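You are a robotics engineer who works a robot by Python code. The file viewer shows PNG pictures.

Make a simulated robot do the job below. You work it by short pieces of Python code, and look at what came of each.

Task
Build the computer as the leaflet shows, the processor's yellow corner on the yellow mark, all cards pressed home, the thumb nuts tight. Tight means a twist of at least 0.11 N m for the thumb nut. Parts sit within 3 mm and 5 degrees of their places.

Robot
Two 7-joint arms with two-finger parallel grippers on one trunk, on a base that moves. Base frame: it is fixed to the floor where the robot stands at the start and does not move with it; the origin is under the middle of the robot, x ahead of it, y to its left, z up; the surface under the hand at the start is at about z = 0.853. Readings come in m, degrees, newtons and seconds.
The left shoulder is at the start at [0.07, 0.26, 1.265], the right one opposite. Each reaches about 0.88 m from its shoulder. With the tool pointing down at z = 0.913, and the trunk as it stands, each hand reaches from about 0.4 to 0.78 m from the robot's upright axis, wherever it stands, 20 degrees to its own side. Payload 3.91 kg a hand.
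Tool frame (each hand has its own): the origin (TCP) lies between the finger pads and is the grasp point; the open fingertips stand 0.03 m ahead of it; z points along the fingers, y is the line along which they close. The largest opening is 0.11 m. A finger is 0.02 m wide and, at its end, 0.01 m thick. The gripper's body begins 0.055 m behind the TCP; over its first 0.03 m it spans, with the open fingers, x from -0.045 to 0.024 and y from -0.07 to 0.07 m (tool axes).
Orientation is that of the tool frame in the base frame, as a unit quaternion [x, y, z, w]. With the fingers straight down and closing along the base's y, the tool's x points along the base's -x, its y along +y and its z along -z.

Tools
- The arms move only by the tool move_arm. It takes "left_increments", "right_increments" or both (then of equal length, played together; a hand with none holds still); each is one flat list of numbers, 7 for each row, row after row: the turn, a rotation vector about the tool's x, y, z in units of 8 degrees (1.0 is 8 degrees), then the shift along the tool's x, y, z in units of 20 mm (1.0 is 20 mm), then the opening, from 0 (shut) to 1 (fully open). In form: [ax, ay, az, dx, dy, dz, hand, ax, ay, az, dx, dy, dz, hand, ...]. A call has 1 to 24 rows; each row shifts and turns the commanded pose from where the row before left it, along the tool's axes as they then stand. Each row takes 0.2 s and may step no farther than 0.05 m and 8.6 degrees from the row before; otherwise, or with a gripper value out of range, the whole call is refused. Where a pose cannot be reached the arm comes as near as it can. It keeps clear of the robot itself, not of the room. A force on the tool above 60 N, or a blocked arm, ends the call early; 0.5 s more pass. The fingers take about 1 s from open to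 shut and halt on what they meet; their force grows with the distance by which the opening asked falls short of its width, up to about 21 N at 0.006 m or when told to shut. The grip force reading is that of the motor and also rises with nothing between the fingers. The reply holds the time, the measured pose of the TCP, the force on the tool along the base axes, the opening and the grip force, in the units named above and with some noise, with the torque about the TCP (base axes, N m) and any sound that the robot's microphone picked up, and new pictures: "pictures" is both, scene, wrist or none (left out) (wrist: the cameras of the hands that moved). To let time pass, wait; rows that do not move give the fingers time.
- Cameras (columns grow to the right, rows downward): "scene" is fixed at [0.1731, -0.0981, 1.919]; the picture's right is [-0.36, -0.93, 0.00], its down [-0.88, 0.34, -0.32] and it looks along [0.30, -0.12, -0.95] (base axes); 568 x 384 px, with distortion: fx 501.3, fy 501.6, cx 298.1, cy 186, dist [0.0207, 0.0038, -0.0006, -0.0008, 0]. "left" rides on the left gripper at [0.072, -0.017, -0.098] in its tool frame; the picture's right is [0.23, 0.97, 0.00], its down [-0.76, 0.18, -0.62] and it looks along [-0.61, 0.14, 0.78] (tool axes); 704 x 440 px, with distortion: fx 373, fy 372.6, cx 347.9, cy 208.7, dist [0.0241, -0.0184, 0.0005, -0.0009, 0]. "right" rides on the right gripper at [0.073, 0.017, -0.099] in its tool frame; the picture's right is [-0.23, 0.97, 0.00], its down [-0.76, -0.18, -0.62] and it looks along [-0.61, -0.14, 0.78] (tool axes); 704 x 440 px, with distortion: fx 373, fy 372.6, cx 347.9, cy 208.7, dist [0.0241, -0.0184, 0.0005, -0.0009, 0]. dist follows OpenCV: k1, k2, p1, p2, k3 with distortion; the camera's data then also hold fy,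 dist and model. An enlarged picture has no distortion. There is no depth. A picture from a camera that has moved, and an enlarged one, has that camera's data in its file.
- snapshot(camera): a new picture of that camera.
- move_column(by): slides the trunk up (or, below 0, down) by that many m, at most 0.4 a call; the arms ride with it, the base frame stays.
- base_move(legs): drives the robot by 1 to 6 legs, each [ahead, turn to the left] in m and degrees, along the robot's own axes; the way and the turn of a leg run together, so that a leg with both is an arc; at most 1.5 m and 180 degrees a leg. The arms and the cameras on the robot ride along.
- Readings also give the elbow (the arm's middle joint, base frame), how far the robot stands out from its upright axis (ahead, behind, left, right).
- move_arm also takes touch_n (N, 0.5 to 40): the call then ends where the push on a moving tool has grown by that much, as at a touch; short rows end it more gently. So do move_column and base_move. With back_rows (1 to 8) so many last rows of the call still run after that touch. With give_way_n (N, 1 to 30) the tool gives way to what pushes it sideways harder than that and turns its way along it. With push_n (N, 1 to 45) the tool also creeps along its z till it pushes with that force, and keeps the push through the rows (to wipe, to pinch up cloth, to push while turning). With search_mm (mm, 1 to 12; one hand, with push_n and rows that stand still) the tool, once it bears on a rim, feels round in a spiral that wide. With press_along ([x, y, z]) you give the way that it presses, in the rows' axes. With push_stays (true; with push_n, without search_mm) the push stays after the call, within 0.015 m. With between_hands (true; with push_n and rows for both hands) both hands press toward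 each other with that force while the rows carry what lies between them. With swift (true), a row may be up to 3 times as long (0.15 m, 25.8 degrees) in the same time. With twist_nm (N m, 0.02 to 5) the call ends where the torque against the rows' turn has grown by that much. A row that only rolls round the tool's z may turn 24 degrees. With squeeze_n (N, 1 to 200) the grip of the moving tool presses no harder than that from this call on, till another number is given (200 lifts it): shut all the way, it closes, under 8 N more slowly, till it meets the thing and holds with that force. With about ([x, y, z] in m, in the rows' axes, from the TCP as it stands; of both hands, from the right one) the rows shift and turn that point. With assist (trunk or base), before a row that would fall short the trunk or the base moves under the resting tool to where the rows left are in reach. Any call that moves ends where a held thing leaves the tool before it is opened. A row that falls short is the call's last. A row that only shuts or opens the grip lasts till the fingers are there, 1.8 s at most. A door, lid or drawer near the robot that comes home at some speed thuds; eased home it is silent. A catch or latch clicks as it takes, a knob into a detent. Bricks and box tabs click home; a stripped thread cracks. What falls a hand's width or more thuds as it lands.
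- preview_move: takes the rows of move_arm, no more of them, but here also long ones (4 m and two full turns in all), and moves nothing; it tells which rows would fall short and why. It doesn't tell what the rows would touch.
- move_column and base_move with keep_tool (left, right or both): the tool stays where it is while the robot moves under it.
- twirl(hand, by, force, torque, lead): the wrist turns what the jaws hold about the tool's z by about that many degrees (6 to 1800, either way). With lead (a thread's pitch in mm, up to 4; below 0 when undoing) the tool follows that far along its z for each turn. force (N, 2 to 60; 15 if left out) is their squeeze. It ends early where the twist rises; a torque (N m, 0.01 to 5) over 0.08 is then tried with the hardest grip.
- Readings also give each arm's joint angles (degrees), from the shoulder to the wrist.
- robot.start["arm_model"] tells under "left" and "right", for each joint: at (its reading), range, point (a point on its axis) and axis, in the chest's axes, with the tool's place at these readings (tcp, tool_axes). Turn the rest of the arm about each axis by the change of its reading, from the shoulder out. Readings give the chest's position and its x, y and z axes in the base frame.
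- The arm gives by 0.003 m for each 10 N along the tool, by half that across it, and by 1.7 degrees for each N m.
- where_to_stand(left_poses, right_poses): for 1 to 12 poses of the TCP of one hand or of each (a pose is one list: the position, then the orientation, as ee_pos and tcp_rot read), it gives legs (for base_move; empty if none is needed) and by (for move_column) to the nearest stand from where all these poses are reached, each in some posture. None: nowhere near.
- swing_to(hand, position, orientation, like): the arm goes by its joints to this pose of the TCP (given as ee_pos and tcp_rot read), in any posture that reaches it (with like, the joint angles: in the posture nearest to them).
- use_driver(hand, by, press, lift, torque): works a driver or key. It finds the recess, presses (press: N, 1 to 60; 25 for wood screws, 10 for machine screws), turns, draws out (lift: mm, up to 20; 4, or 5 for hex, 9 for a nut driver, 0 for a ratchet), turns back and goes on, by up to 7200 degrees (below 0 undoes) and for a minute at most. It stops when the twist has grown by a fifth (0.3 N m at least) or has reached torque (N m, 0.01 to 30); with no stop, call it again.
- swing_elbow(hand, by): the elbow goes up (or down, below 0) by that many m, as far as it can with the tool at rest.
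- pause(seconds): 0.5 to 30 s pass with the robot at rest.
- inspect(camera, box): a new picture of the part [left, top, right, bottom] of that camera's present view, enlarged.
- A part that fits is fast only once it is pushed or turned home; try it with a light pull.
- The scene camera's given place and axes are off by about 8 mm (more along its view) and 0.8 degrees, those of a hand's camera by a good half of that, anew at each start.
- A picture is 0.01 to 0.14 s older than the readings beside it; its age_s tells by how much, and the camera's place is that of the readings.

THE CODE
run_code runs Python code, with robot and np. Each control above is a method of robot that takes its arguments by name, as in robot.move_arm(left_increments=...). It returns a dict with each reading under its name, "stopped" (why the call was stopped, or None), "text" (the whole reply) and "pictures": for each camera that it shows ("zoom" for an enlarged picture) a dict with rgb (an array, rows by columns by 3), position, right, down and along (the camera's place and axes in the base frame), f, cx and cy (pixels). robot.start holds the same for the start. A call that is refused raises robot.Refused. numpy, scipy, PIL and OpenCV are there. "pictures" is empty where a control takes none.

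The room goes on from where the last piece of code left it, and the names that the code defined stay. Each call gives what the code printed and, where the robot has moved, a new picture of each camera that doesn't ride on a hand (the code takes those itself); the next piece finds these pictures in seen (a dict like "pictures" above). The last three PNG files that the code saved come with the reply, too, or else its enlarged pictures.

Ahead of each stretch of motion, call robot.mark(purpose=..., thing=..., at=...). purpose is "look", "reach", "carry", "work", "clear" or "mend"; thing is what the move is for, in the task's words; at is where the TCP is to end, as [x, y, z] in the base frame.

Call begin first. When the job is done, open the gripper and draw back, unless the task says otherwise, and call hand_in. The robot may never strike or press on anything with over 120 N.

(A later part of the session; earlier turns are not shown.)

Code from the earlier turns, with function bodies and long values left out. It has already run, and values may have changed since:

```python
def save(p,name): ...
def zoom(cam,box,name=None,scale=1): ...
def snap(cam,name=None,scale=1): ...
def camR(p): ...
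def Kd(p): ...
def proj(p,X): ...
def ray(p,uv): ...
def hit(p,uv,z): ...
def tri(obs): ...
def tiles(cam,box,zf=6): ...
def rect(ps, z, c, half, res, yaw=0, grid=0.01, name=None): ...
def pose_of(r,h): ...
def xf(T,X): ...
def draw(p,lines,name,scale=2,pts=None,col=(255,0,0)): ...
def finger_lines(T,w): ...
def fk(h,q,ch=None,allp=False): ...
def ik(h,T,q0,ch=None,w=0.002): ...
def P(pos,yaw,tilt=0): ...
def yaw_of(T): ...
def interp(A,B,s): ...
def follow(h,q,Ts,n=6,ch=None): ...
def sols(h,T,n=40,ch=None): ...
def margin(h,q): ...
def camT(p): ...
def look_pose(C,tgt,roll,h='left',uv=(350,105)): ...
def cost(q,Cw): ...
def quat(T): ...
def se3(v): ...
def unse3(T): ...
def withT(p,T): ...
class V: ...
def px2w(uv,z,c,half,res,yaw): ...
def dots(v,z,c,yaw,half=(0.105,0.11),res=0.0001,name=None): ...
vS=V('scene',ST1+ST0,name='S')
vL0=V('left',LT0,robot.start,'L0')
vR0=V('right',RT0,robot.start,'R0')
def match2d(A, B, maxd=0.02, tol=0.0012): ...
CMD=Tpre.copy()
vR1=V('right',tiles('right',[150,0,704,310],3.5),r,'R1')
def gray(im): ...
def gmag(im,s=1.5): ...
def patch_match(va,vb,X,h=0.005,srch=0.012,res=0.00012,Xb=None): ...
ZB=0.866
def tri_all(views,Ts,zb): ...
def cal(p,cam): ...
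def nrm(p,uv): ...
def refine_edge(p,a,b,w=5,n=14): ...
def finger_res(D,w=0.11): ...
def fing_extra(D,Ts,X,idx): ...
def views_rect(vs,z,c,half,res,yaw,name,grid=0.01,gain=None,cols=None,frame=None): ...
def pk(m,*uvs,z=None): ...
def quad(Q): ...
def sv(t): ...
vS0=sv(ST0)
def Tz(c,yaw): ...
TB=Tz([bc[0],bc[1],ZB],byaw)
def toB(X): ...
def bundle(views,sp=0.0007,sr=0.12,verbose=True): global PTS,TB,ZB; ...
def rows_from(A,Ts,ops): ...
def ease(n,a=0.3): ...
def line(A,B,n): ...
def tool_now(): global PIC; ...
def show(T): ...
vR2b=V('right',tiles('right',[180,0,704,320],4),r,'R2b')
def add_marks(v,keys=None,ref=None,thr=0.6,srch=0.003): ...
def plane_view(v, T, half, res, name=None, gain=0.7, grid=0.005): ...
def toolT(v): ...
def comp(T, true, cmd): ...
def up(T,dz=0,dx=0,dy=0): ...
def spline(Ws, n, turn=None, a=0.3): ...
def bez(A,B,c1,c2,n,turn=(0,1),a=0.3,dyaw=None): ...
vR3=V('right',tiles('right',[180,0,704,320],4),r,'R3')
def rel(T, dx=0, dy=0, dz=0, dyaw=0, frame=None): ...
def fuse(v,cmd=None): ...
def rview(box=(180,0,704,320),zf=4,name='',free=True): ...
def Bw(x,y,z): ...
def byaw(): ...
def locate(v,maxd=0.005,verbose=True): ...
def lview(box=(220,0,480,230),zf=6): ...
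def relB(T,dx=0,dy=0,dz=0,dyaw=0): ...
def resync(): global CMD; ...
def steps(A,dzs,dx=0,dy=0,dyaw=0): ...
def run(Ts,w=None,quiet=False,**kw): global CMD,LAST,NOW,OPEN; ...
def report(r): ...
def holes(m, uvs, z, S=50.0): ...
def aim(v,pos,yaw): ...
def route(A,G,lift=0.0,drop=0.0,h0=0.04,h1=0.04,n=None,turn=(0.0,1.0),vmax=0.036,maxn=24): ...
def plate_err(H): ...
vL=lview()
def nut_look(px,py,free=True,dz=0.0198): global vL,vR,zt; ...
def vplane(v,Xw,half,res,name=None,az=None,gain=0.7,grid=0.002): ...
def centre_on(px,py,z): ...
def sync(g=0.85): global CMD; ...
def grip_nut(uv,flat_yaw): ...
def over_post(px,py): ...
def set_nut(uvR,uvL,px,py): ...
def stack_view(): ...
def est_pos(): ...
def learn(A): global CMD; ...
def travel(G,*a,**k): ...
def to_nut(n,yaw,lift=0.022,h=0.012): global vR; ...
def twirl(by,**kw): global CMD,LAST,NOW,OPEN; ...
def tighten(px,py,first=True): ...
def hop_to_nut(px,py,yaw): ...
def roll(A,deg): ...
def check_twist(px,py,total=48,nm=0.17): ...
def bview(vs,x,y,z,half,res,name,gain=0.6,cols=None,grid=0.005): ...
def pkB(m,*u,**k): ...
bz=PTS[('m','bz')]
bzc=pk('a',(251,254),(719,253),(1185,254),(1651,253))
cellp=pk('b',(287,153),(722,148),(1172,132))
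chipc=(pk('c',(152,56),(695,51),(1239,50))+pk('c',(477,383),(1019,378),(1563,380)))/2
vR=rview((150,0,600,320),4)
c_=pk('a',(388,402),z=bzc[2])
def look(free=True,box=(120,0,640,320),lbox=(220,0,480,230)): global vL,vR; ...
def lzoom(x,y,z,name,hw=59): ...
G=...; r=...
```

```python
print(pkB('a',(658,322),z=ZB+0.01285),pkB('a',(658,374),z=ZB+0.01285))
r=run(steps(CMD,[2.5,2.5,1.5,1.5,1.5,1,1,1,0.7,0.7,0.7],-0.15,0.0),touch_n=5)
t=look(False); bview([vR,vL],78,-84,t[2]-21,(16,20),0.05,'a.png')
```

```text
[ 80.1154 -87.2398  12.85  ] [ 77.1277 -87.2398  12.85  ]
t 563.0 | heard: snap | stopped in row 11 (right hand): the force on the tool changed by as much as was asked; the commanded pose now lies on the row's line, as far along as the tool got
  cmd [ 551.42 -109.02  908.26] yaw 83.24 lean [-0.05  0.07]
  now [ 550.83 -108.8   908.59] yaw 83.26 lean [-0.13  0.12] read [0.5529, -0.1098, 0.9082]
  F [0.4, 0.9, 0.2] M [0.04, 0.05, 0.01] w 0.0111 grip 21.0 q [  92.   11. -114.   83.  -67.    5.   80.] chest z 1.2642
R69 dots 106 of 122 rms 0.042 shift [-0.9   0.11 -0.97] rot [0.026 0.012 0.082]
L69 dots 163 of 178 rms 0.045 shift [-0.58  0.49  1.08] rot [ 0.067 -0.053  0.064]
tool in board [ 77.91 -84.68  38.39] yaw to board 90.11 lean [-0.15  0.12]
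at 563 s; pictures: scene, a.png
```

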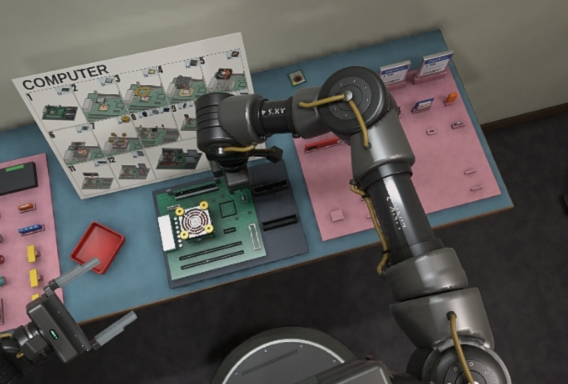

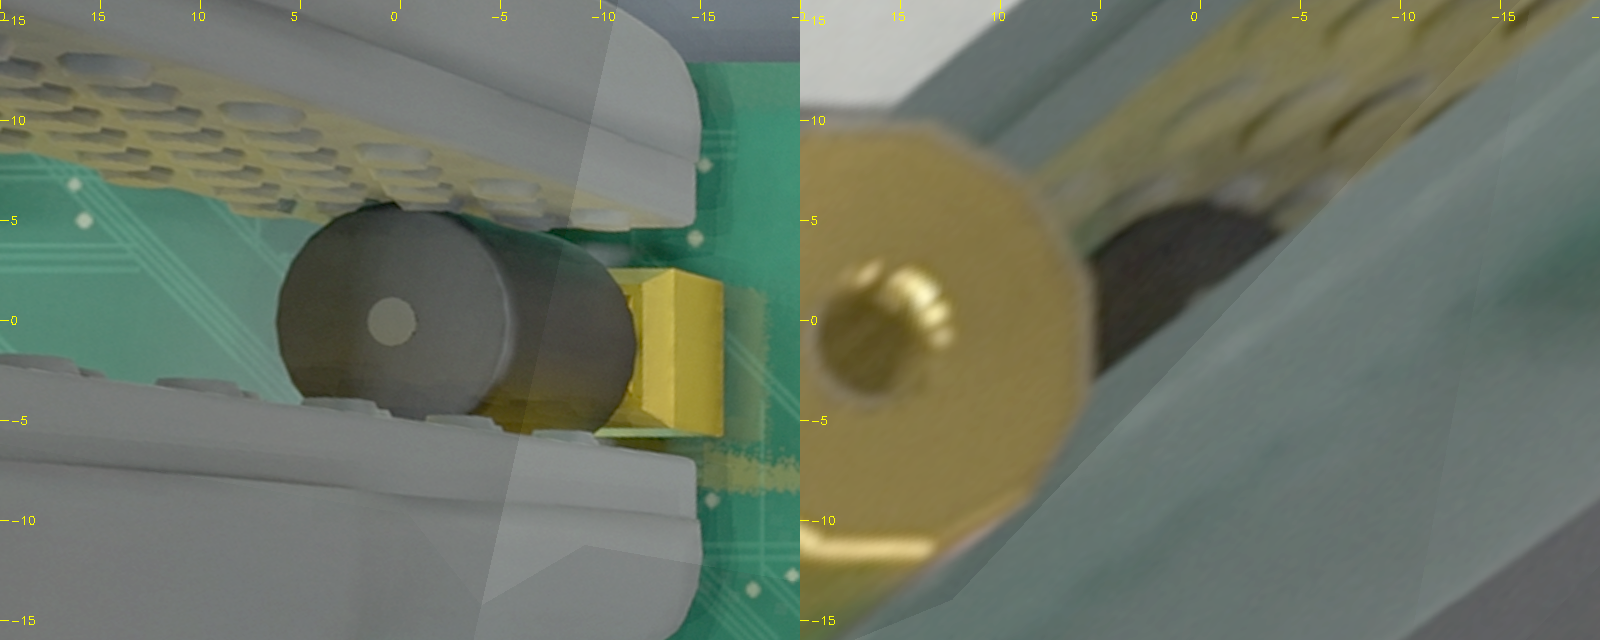

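```python
cellc=cellp+TB[:3,0]*0.0016; cellc[2]=0.875
G=P([cellc[0],cellc[1],0.875+0.030+0.011],byaw()+90)
robot.mark(purpose='clear',thing='buzzer',at=up(CMD,0.02)[:3,3].tolist())
r=run([CMD.copy()],0.020,quiet=True)
robot.mark(purpose='reach',thing='coin cell',at=[cellc[0],cellc[1],0.896])
r=travel(G,0.016,lift=0.025,h0=0.08,h1=0.10)
vR=rview((150,0,600,320),4)
views_rect([vR],0.863,cellc,(0.016,0.024),0.00004,byaw(),'a.png',0.005,gain=0.7)
zoom('right',[280,60,440,200],'b.png',1.6)
```

```text
t 568.2 | 
  cmd [ 498.65 -619.17  916.  ] yaw 83.23 lean [ 0. -0.]
  now [ 497.32 -619.47  914.73] yaw 83.09 lean [-0.13  0.23] read [0.4981, -0.62, 0.915]
  F [0.5, -0.3, 0.5] M [0.04, -0.01, 0.0] w 0.0161 grip 0.1 q [  97.   60. -126.   66.  -64.   15.   15.] chest z 1.2632
at 568 s; pictures: scene, a.png, b.png
```

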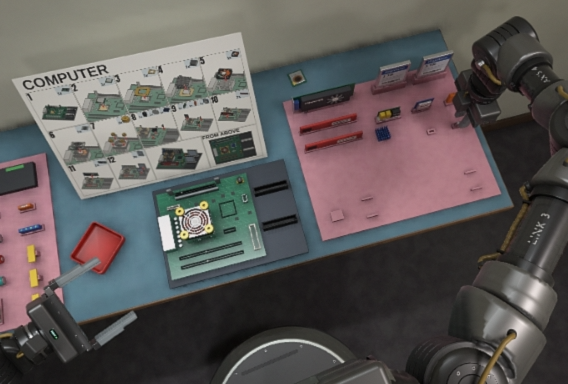

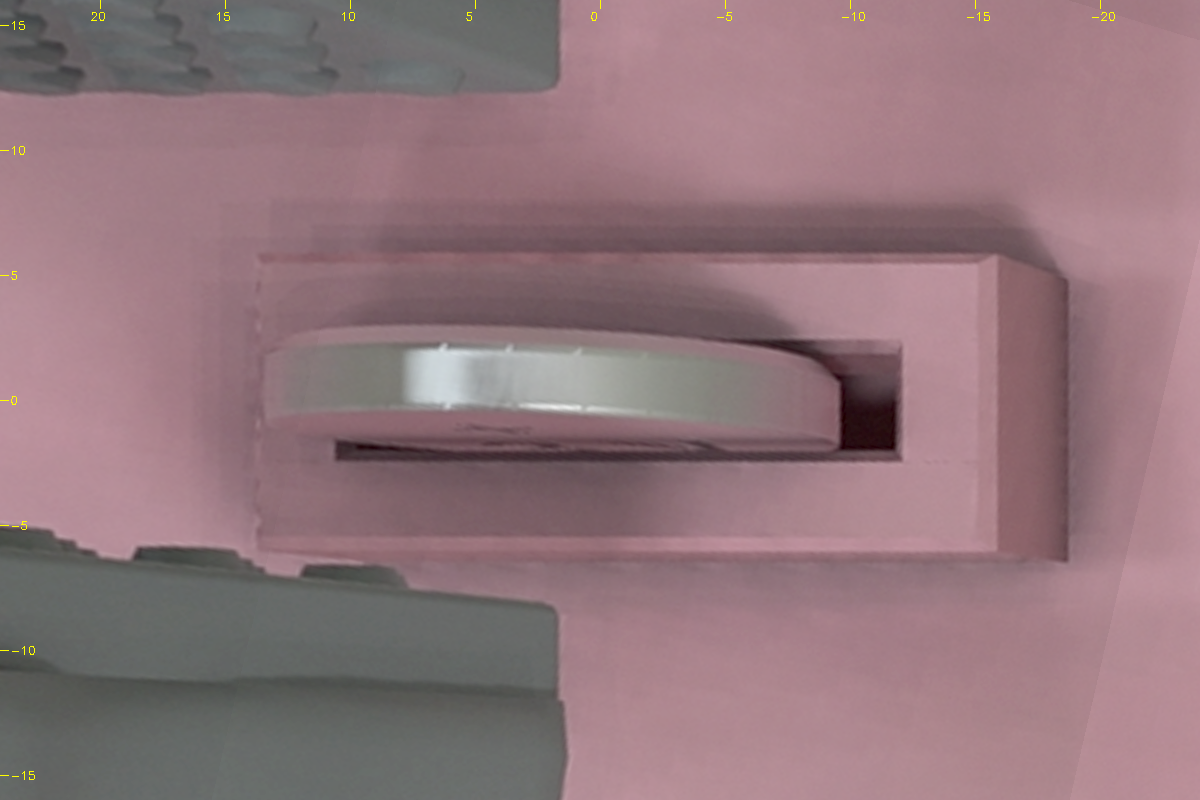

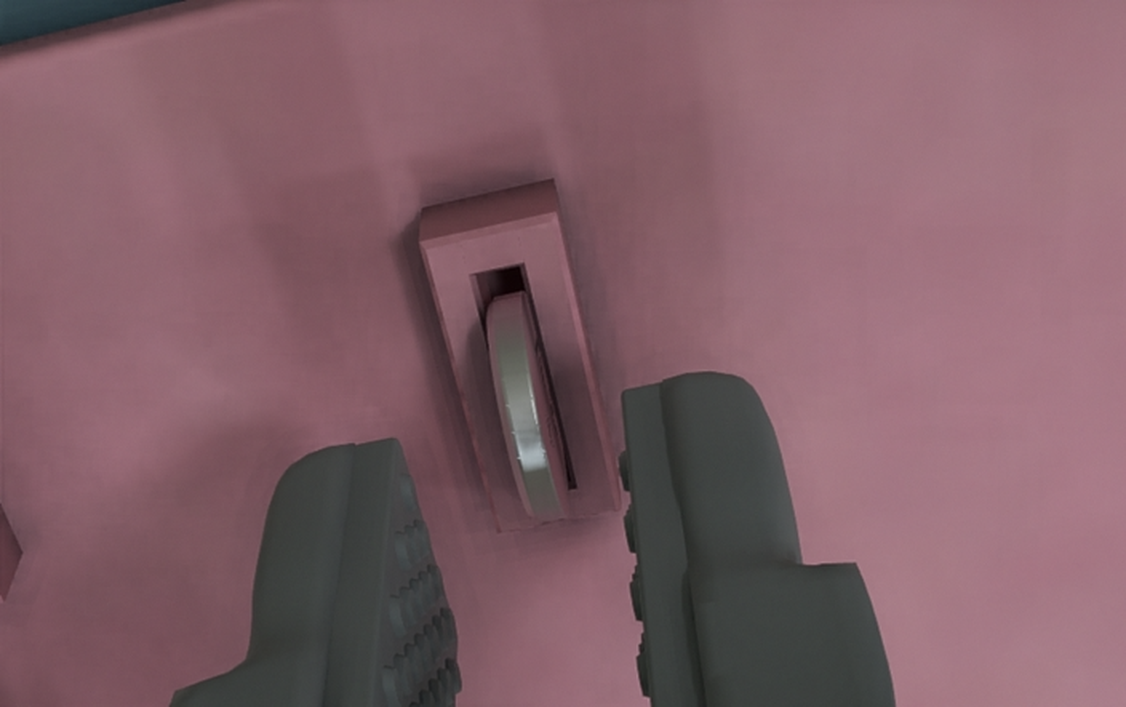

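```python
c_=pk('a',(577,400),z=0.863)
G=aim(vR,[c_[0],c_[1],0.8662+0.030],byaw()+90)
r=run(line(CMD,G,4)+[G],w=[0.016,0.014,0.012,0.010,0.0])
if 0.001<r['right_gripper_width']<0.0045:
    G=P(Bw(-24,-38,13+11+30),byaw()+90)
    robot.mark(purpose='carry',thing='coin cell',at=Bw(-24,-38,41).tolist())
    r=travel(G,None,lift=0.02,drop=0.035,h0=0.10,h1=0.06)
    t=look(); bview([vR],-24,-38,t[2]-31,(14,22),0.04,'a.png',gain=0.6); lzoom(-24,-38,15,'b.png')
    zoom('right',[280,60,440,200],'c.png',1.6)
```

```text
t 569.9 | 
  cmd [ 498.98 -618.04  896.53] yaw 83.36 lean [ 0.09 -0.19]
  now [ 499.4  -617.72  896.33] yaw 83.14 lean [0.23 0.02] read [0.4987, -0.6186, 0.8959]
  F [0.7, -0.3, 0.4] M [-0.02, 0.02, 0.0] w 0.0021 grip 20.9 q [  94.   60. -125.   66.  -62.   14.   16.] chest z 1.2632
t 574.9 | 
  cmd [455.75 -51.05 922.95] yaw 83.23 lean [ 0. -0.]
  now [455.18 -51.46 922.38] yaw 83.13 lean [ 0.04 -0.12] read [0.4556, -0.0504, 0.9214]
  F [-0.2, 0.4, 0.0] M [-0.01, -0.02, 0.01] w 0.002 grip 21.1 q [  95.    5. -113.  103.  -67.   -0.  103.] chest z 1.2627
R73 dots 178 of 196 rms 0.05 shift [ 0.39 -0.54 -0.17] rot [ 0.035  0.063 -0.   ]
L73 dots 145 of 161 rms 0.044 shift [-0.57  0.64  1.11] rot [ 0.066 -0.054  0.065]
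tool in board [-23.89 -38.11  52.74] yaw to board 89.89 lean [-0.01 -0.08]
at 575 s; pictures: scene, a.png, b.png, c.png
```

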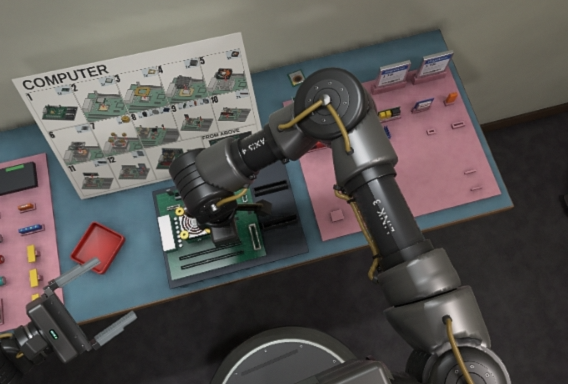

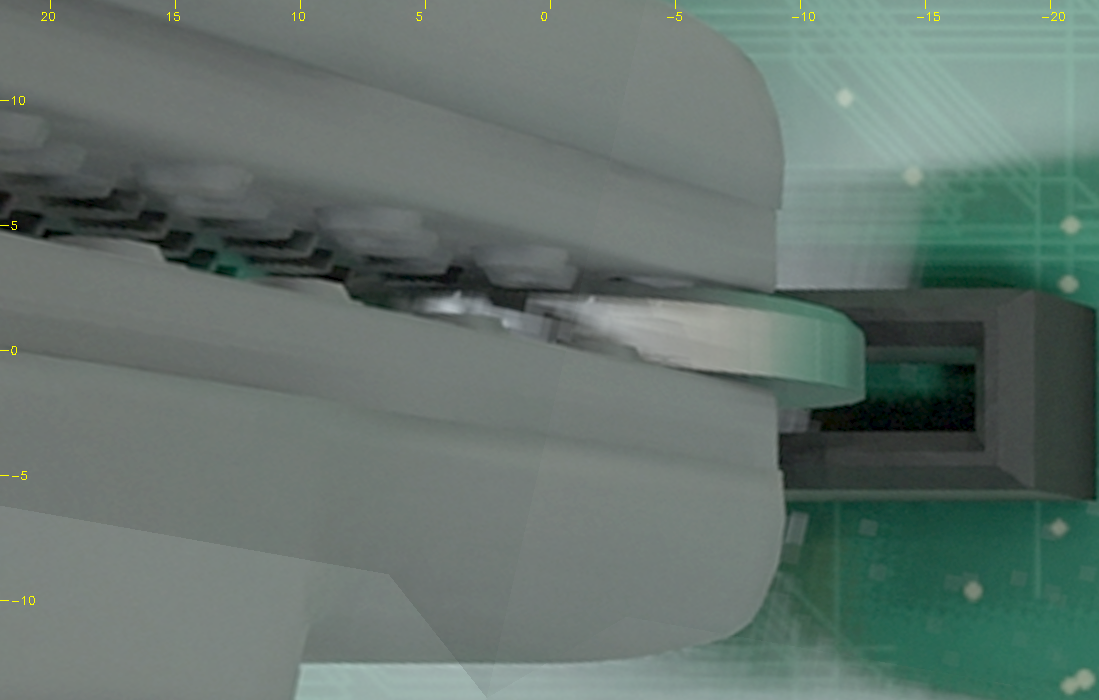

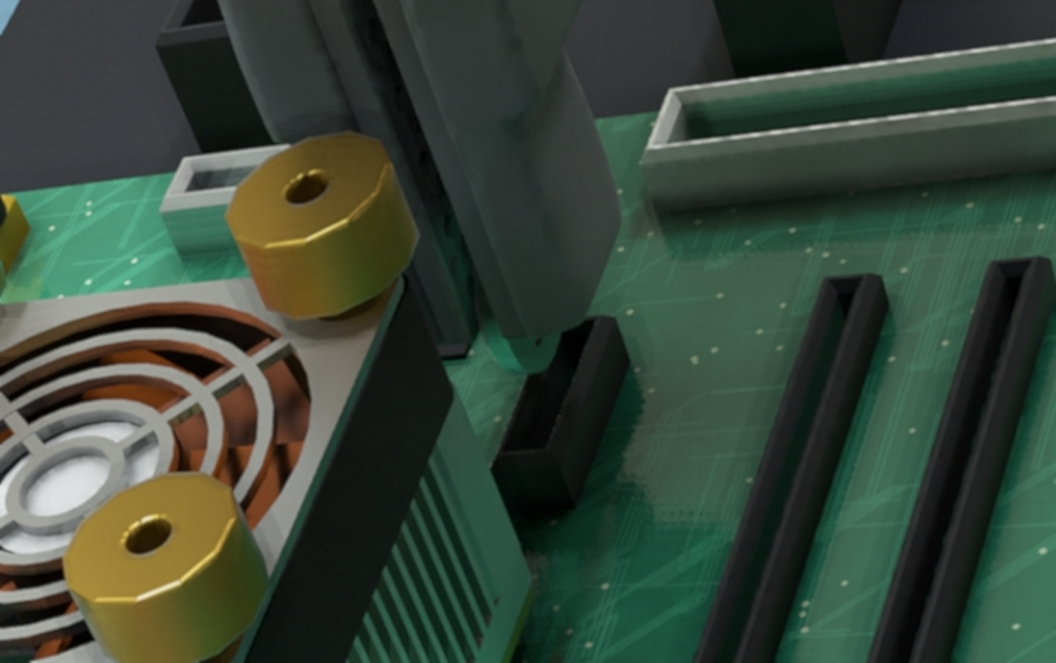

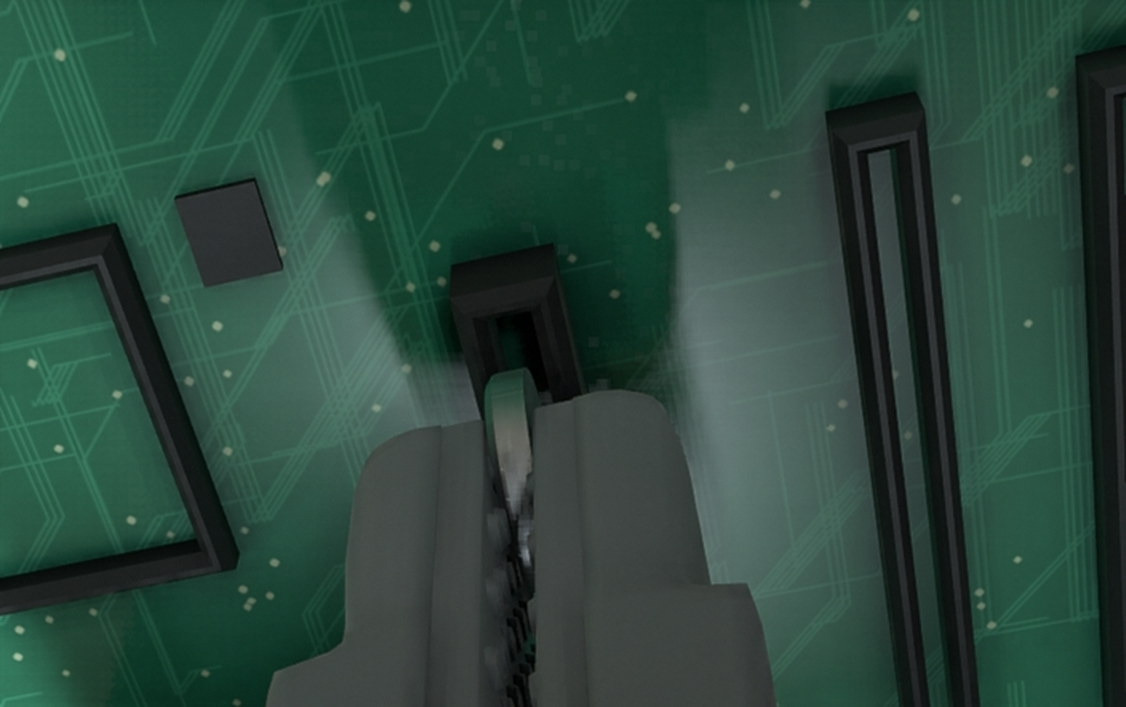

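```python
_=vplane(vL,Bw(-25.5,-38,20),(0.016,0.022),0.00004,'a.png',az=byaw()+180,gain=0.5)
print(toB(vR.T[:3,3])*1000,toB(vL.T[:3,3])*1000)
```

```text
[ -39.4377 -114.8019  152.6027] [-186.5794  259.953   248.8996]
at 575 s; pictures: a.png
```

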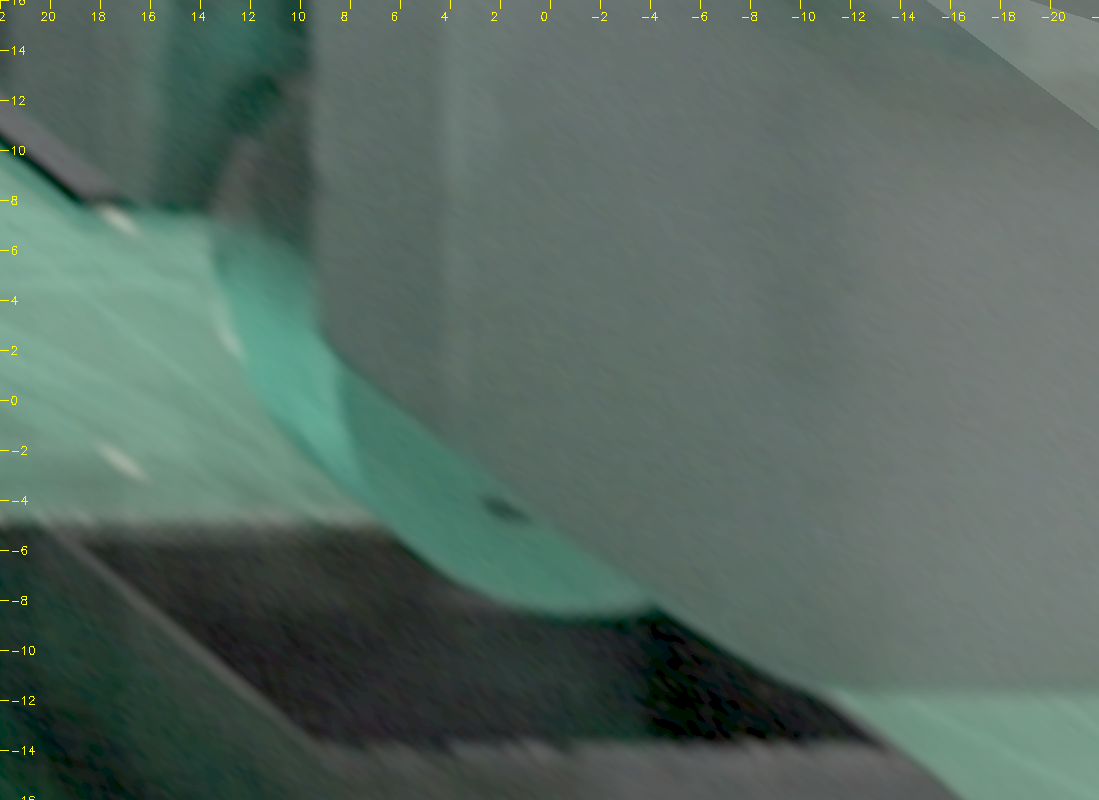

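```python
r=run(steps(CMD,[1.5,2,2,2,1.5,1,1,0.8,0.8,0.8,0.8,0.8],-0.1,1.4,0.1),touch_n=8)
t=look(False); zoom('right',[280,60,440,200],'c.png',1.6)
```

```text
t 577.5 | heard: snap
  cmd [455.7  -49.43 907.27] yaw 83.34 lean [ 0.01 -0.04]
  now [456.03 -49.06 909.79] yaw 83.18 lean [-0.07  0.1 ] read [0.4557, -0.0492, 0.9106]
  F [-1.6, 0.7, 5.2] M [0.05, 0.04, -0.02] w 0.002 grip 21.1 q [  93.    5. -114.  101.  -66.   -1.  102.] chest z 1.262
R74 dots 163 of 182 rms 0.042 shift [ 0.2   0.1  -0.06] rot [-0.031  0.012 -0.005]
L74 dots 141 of 155 rms 0.048 shift [-0.51 -0.4   0.33] rot [ 0.07  -0.051  0.065]
tool in board [-24.03 -36.07  41.38] yaw to board 89.94 lean [-0.09  0.06]
at 578 s; pictures: scene, c.png
```

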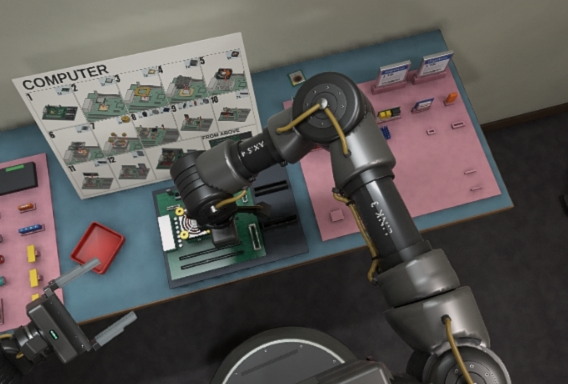

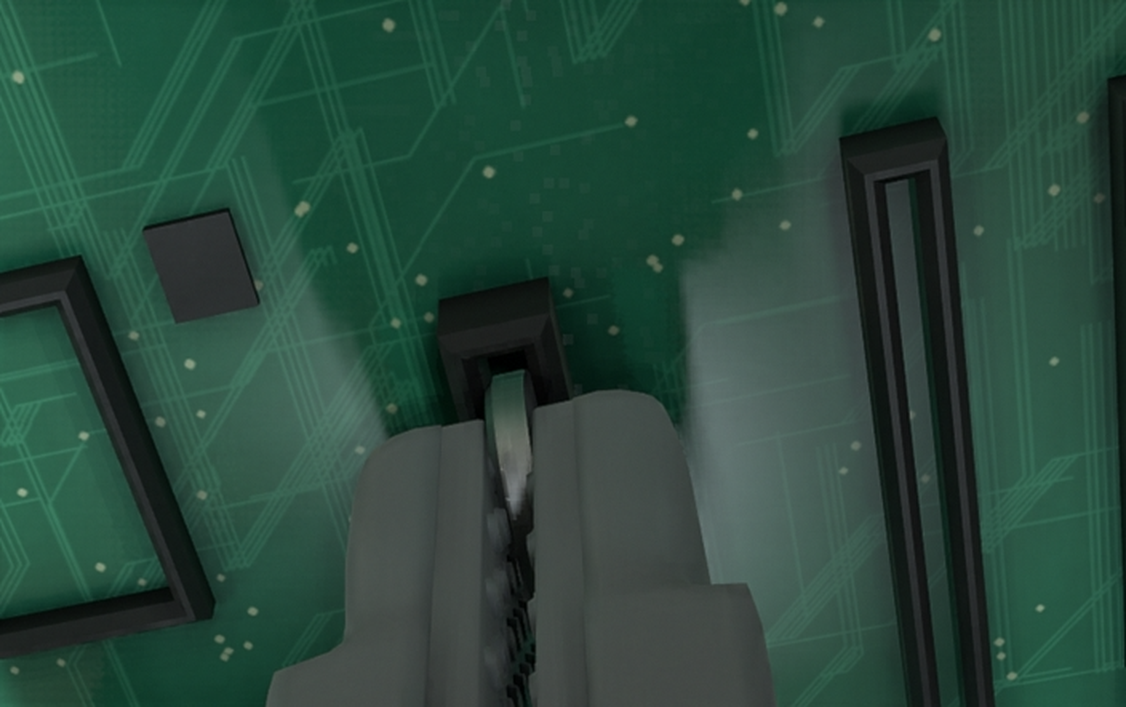

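```python
views_rect([vS0,vR0,vR1],0.880,[0.577,-0.479],(0.026,0.036),0.00011,byaw(),'a.png',0.005,gain=0.6)
views_rect([vS0,vR0,vR1],0.885,[0.568,-0.562],(0.026,0.030),0.0001,byaw(),'b.png',0.005,gain=0.6)
views_rect([vS0,vR0,vR1],0.890,[0.556,-0.630],(0.026,0.022),0.00008,byaw(),'c.png',0.005,gain=0.7)
```

```text
at 578 s; pictures: a.png, b.png, c.png
```

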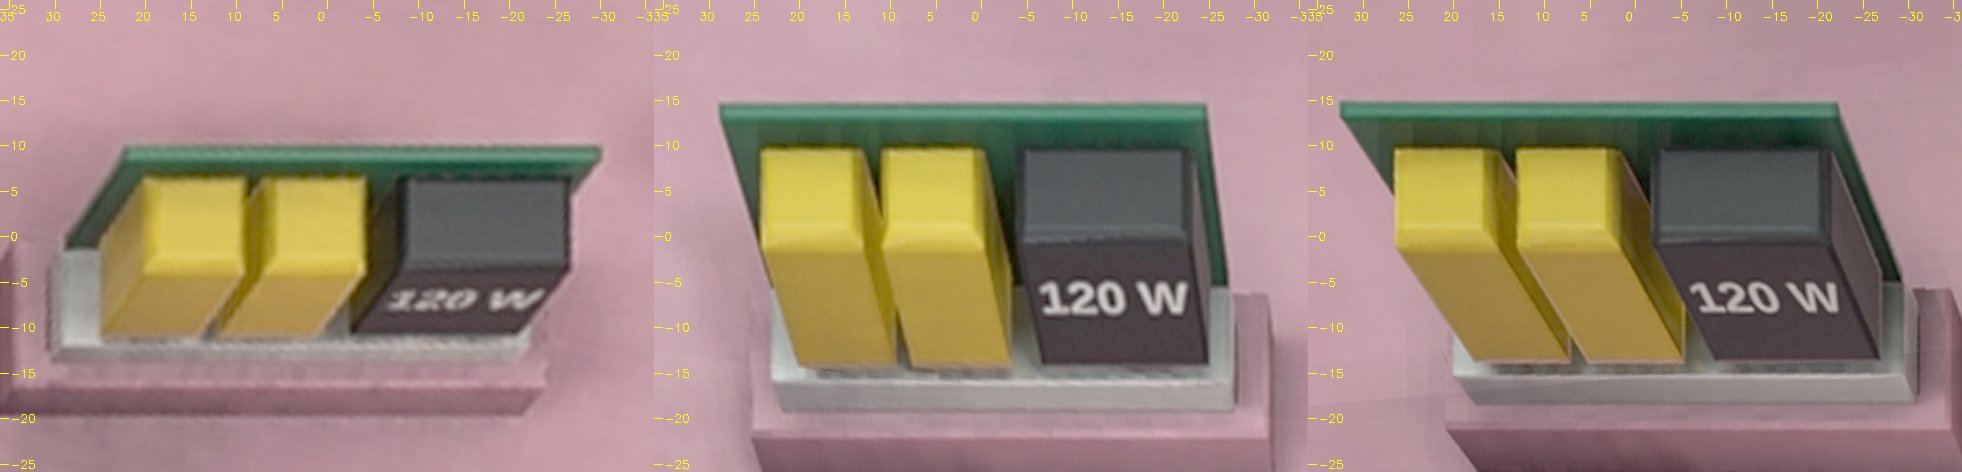

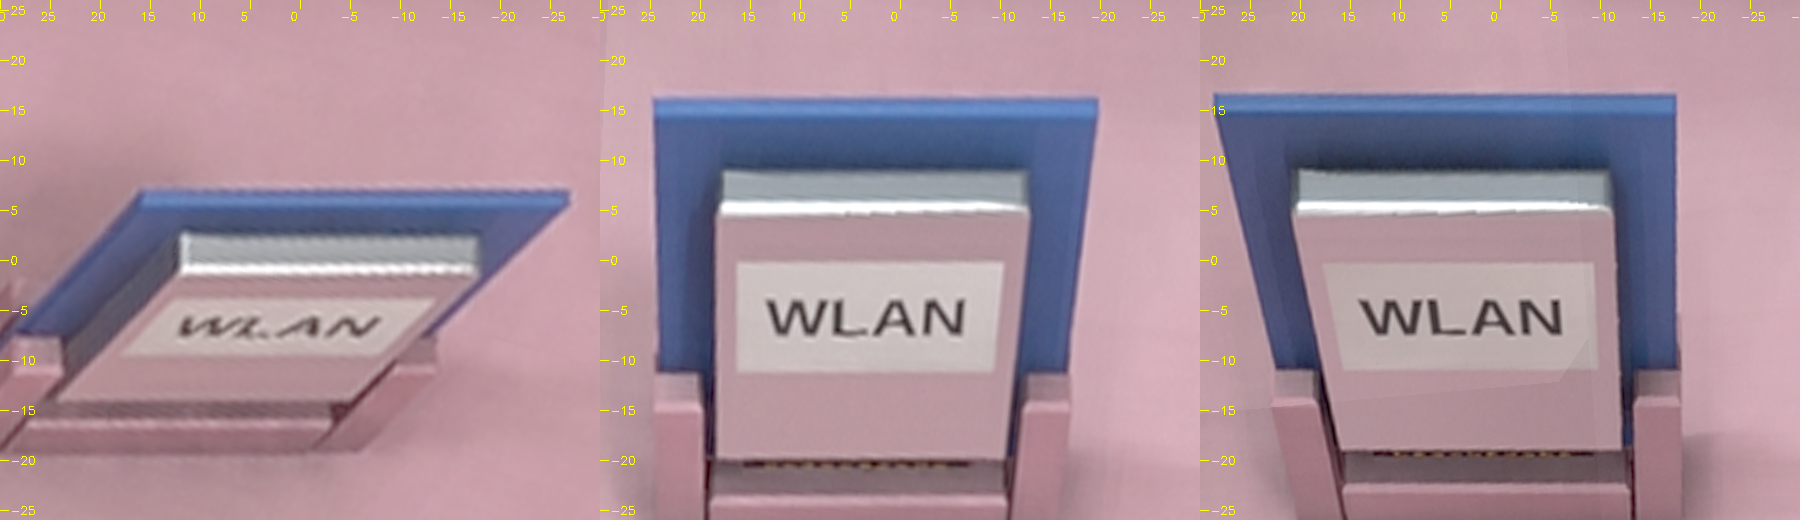

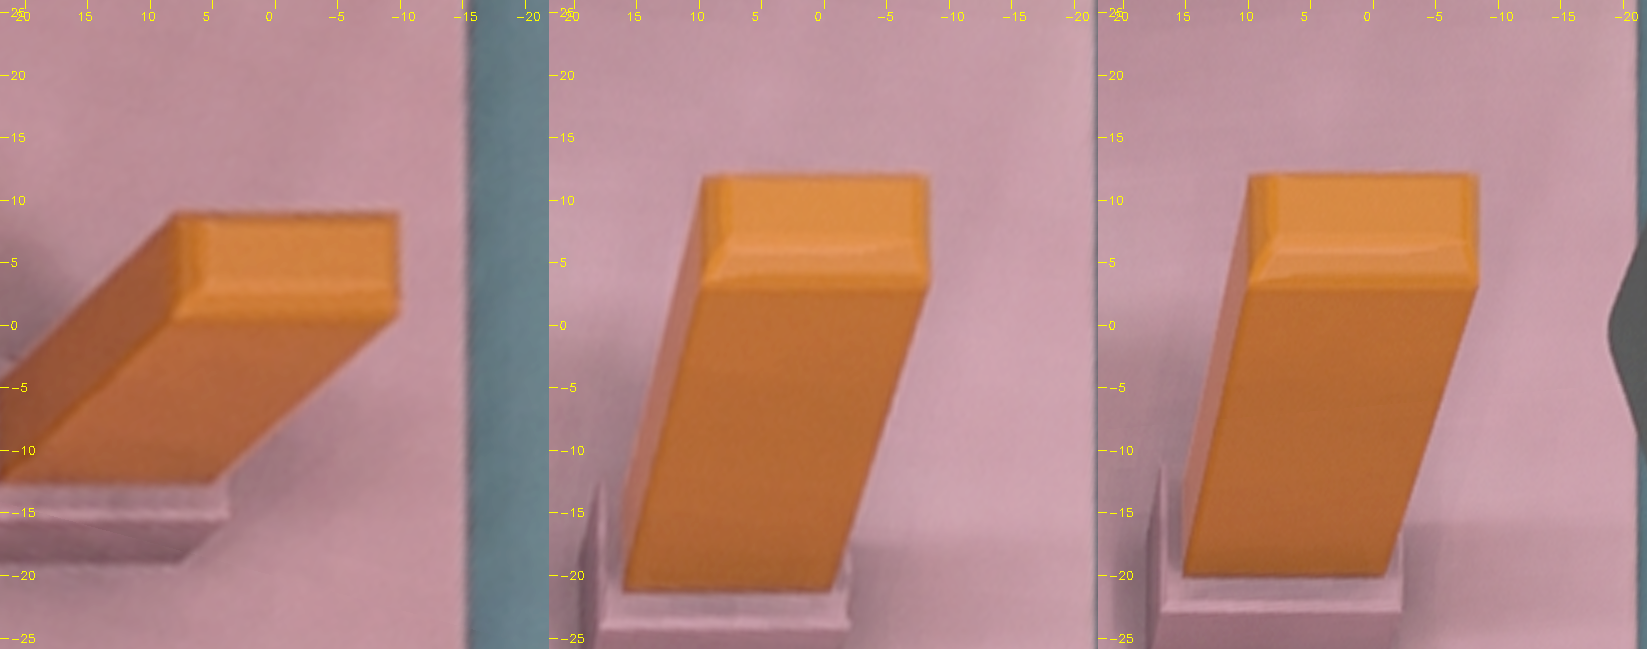

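```python
print('chip',toB(chipc)*1000)
print('psu pcb top',pkB('a',(123,154),(720,110),(1341,108)),pkB('a',(601,154),(1206,111),(1837,109)))
print('psu black top far',pkB('a',(569,177),(1192,148),(1829,148)),'black bottom',pkB('a',(352,333),(1043,363),(1716,359)))
print('psu yellow',pkB('a',(143,177),(761,148),(1395,148)),pkB('a',(101,334),(799,365),(1475,360)))
print('psu conn top',pkB('a',(772,380),(1454,374),(58,345)),pkB('a',(1232,381),(1907,374),(530,345)),'holder',pkB('a',(753,437),(1447,430)),pkB('a',(1271,437),(1952,430),(545,385)))
print('wlan pcb top',pkB('b',(140,198),(654,106),(1214,102)),pkB('b',(569,198),(1098,106),(1676,103)))
print('wlan can top front',pkB('b',(179,274),(718,215),(1293,212)),pkB('b',(479,274),(1030,213),(1612,211)),'can bottom',pkB('b',(57,400),(716,458),(1339,450)))
print('wlan post top',pkB('b',(657,402),(1274,398)),'label',pkB('b',(737,262),(1323,264),(176,298)))
print('stick top',pkB('c',(175,212),(703,175),(1249,174)),pkB('c',(399,212),(928,175),(1478,174)),'front',pkB('c',(172,322),(700,290),(1248,289)),'bottom',pkB('c',(213,484),(832,592),(1385,576)))
```

```text
chip [ 108.3275 -424.1063    2.1953]
psu pcb top [ 150.9528 -422.8865   22.5541] [ 150.7868 -474.7581   22.6978]
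psu black top far [ 150.0179 -472.6796   18.8024] black bottom [ 139.7511 -454.1292    2.33  ]
psu yellow [ 150.2428 -426.2776   18.4772] [ 139.8722 -426.4665    1.9034]
psu conn top [ 140.1013 -422.6638   -0.8342] [ 139.9108 -475.0332   -0.5875] holder [ 136.9242 -419.5075   -5.2319] [ 137.7998 -478.7231   -6.44  ]
wlan pcb top [ 144.4016 -507.9165   37.5758] [ 144.2231 -549.7358   37.7895]
wlan can top front [ 139.5407 -514.0319   31.3806] [ 139.7383 -543.7963   31.2183] can bottom [ 140.2374 -513.7803    0.1708]
wlan post top [ 142.0461 -507.6588    5.1202] label [ 139.6043 -515.9232   25.6262]
stick top [ 149.6809 -589.8706   28.1185] [ 149.5809 -607.546    28.2621] front [ 141.14   -589.8286   27.6237] bottom [ 141.7087 -607.933    -4.0956]
at 578 s; pictures: none, as the robot has not moved
```

```python
sync(0.3)
G=P([chipc[0],chipc[1],chipc[2]+0.030+0.026],byaw()+90-0.3)
robot.mark(purpose='clear',thing='coin cell',at=up(CMD,0.02)[:3,3].tolist())
r=run([CMD.copy()],0.012,quiet=True)
robot.mark(purpose='reach',thing='small heat sink',at=[chipc[0],chipc[1],chipc[2]+0.021])
r=travel(G,0.033,lift=0.03,h0=0.07,h1=0.07)
vR=rview((150,0,600,320),4)
views_rect([vR],chipc[2],chipc,(0.036,0.03),0.00007,byaw(),'a.png',0.005,gain=0.6)
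```

```text
t 582.3 | 
  cmd [ 541.67 -450.06  927.14] yaw 82.93 lean [ 0. -0.]
  now [ 542.42 -449.55  923.83] yaw 82.81 lean [-0.1   0.15] read [0.5434, -0.4497, 0.9226]
  F [-0.3, 0.4, 0.1] M [-0.02, -0.02, 0.0] w 0.0331 grip 0.0 q [ 101.   48. -127.   85.  -62.   10.   44.] chest z 1.2597
at 582 s; pictures: scene, a.png
```

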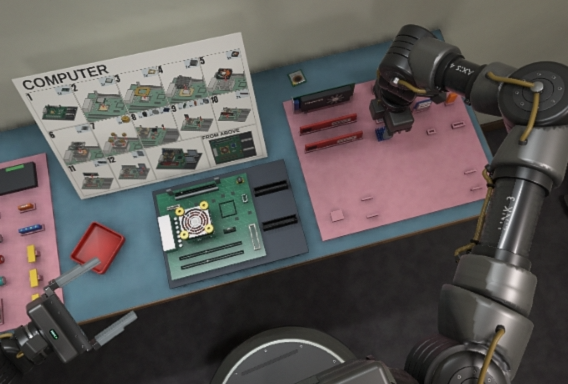

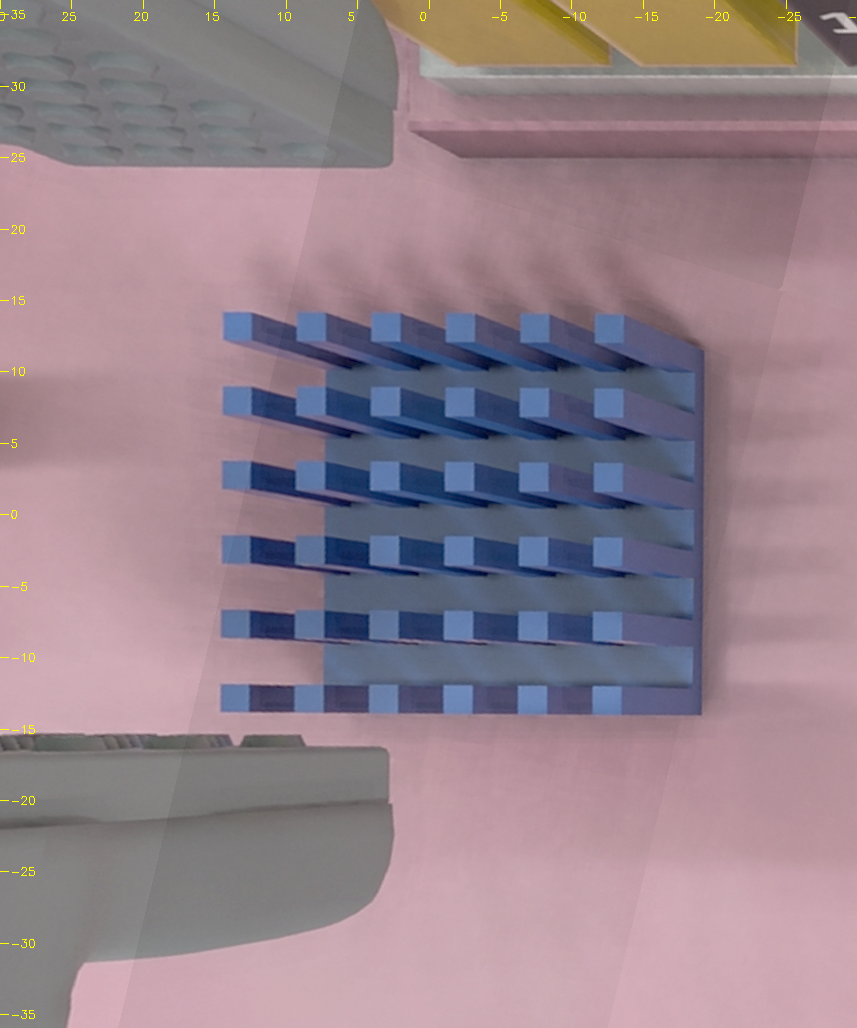

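```python
c_,y_=holes('a',[(237,326),(609,329),(607,700),(235,698)],chipc[2],S=26.0)
G=aim(vR,c_+[0,0,0.030-0.0085],y_+90)
A=up(G,0.022)
r=run([interp(CMD,A,0.5),A]+line(A,G,3)+[G],w=[0.033]*5+[0.0],touch_n=8)
if 0.025<r['right_gripper_width']<0.029:
    G=P(Bw(24,-44,9+16+21.5),byaw()+90)
    robot.mark(purpose='carry',thing='small heat sink',at=Bw(24,-44,37.5).tolist())
    r=travel(G,None,lift=0.04,drop=0.035,h0=0.06,h1=0.04)
    t=look(); bview([vR,vL],24,-44,t[2]-21.5,(22,26),0.07,'a.png',gain=0.6)
```

```text
centre [ 0.5418 -0.4497  0.8713] size mm 25.98 26.02 yaw -7.11 z [0.8713 0.8713 0.8713 0.8713]
t 584.5 | 
  cmd [ 541.64 -449.71  893.18] yaw 83.19 lean [-0.03  0.32]
  now [ 540.06 -451.11  894.6 ] yaw 82.73 lean [-0.14  0.13] read [0.5393, -0.4515, 0.8943]
  F [-0.4, -0.5, -0.2] M [0.03, 0.02, -0.01] w 0.0271 grip 21.2 q [  95.   48. -124.   82.  -61.    7.   42.] chest z 1.265
t 588.3 | 
  cmd [502.71 -62.66 915.45] yaw 83.23 lean [ 0. -0.]
  now [505.4  -64.09 912.27] yaw 82.79 lean [-0.08 -0.16] read [0.5043, -0.0635, 0.9122]
  F [-0.4, 0.0, -0.1] M [-0.01, 0.02, 0.02] w 0.0271 grip 21.6 q [  94.    6. -115.   92.  -66.    3.   93.] chest z 1.2631
R78 dots 152 of 170 rms 0.044 shift [-0.22 -0.25 -1.19] rot [ 0.057 -0.072  0.036]
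L78 dots 151 of 166 rms 0.042 shift [-1.3  -0.48 -0.  ] rot [ 0.067 -0.05   0.065]
tool in board [ 25.68 -44.85  42.37] yaw to board 89.59 lean [ 0.01 -0.1 ]
at 588 s; pictures: scene, a.png
```

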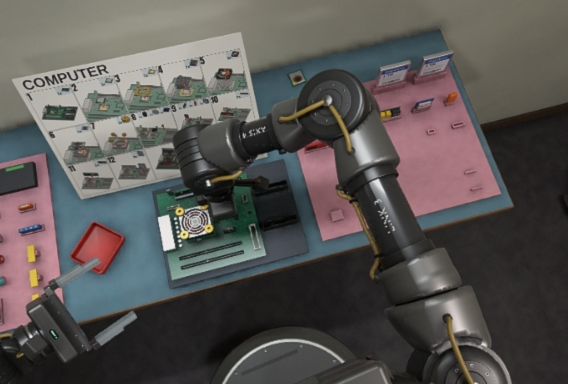

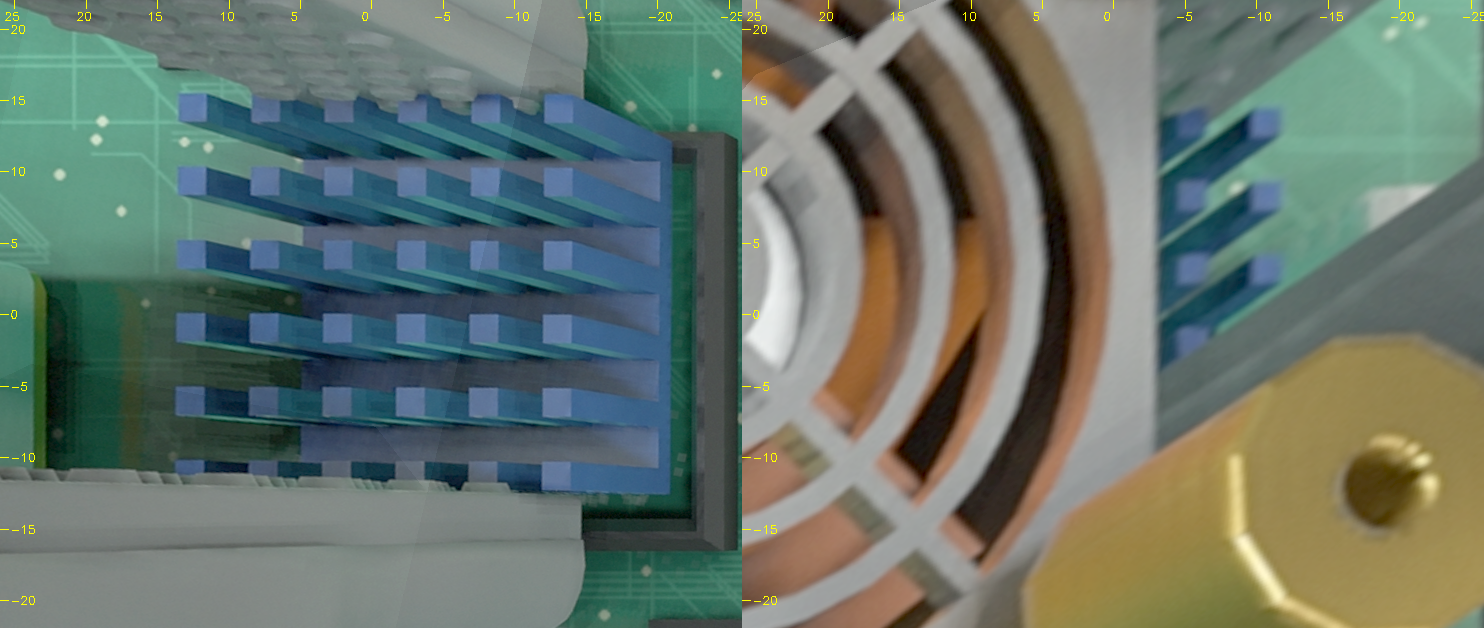

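```python
print(look())
```

```text
R78 dots 151 of 170 rms 0.044 shift [-0.22 -0.25 -1.19] rot [ 0.057 -0.072  0.036]
L78 dots 150 of 164 rms 0.042 shift [-1.3  -0.48 -0.  ] rot [ 0.067 -0.05   0.065]
tool in board [ 25.68 -44.85  42.37] yaw to board 89.59 lean [ 0.01 -0.1 ]
[ 25.6806 -44.8478  42.3676]
at 588 s; pictures: 1683_zoom.png, 1684_zoom.png, 1685_zoom.png
```

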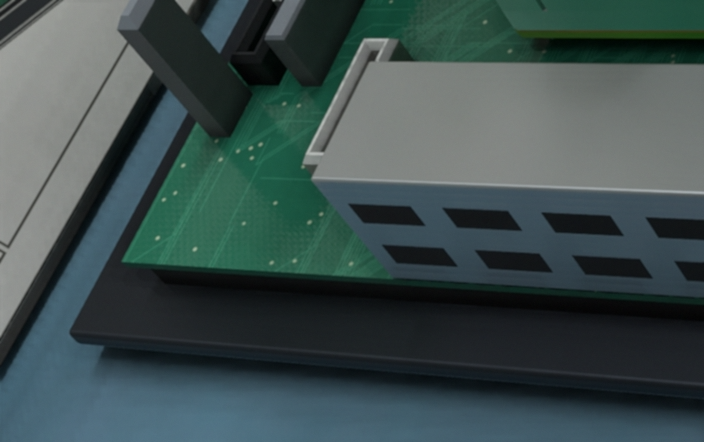

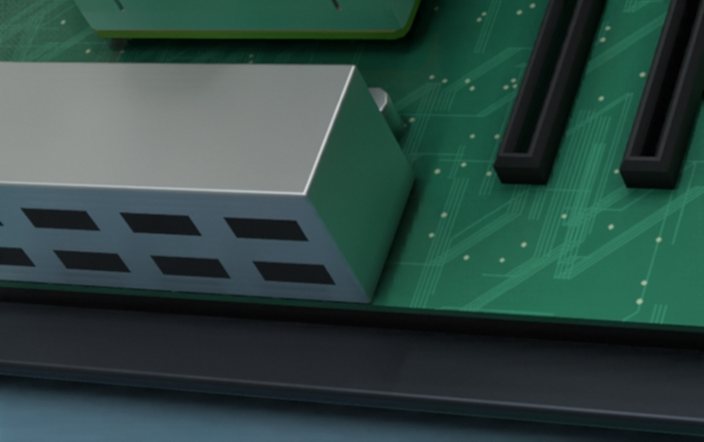

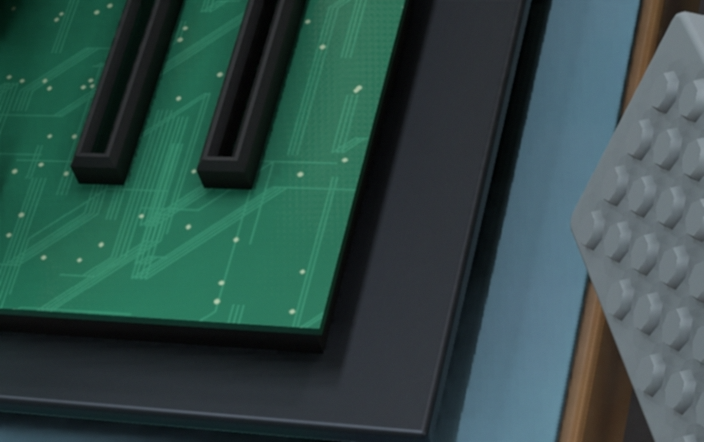

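```python
bview([vR,vL],24,-44,19.3,(24,24),0.07,'a.png')
bview([vR,vL,vS,vL0],24,-44,3.7,(28,28),0.1,'b.png',cols=2)
```

```text
at 588 s; pictures: a.png, b.png
```

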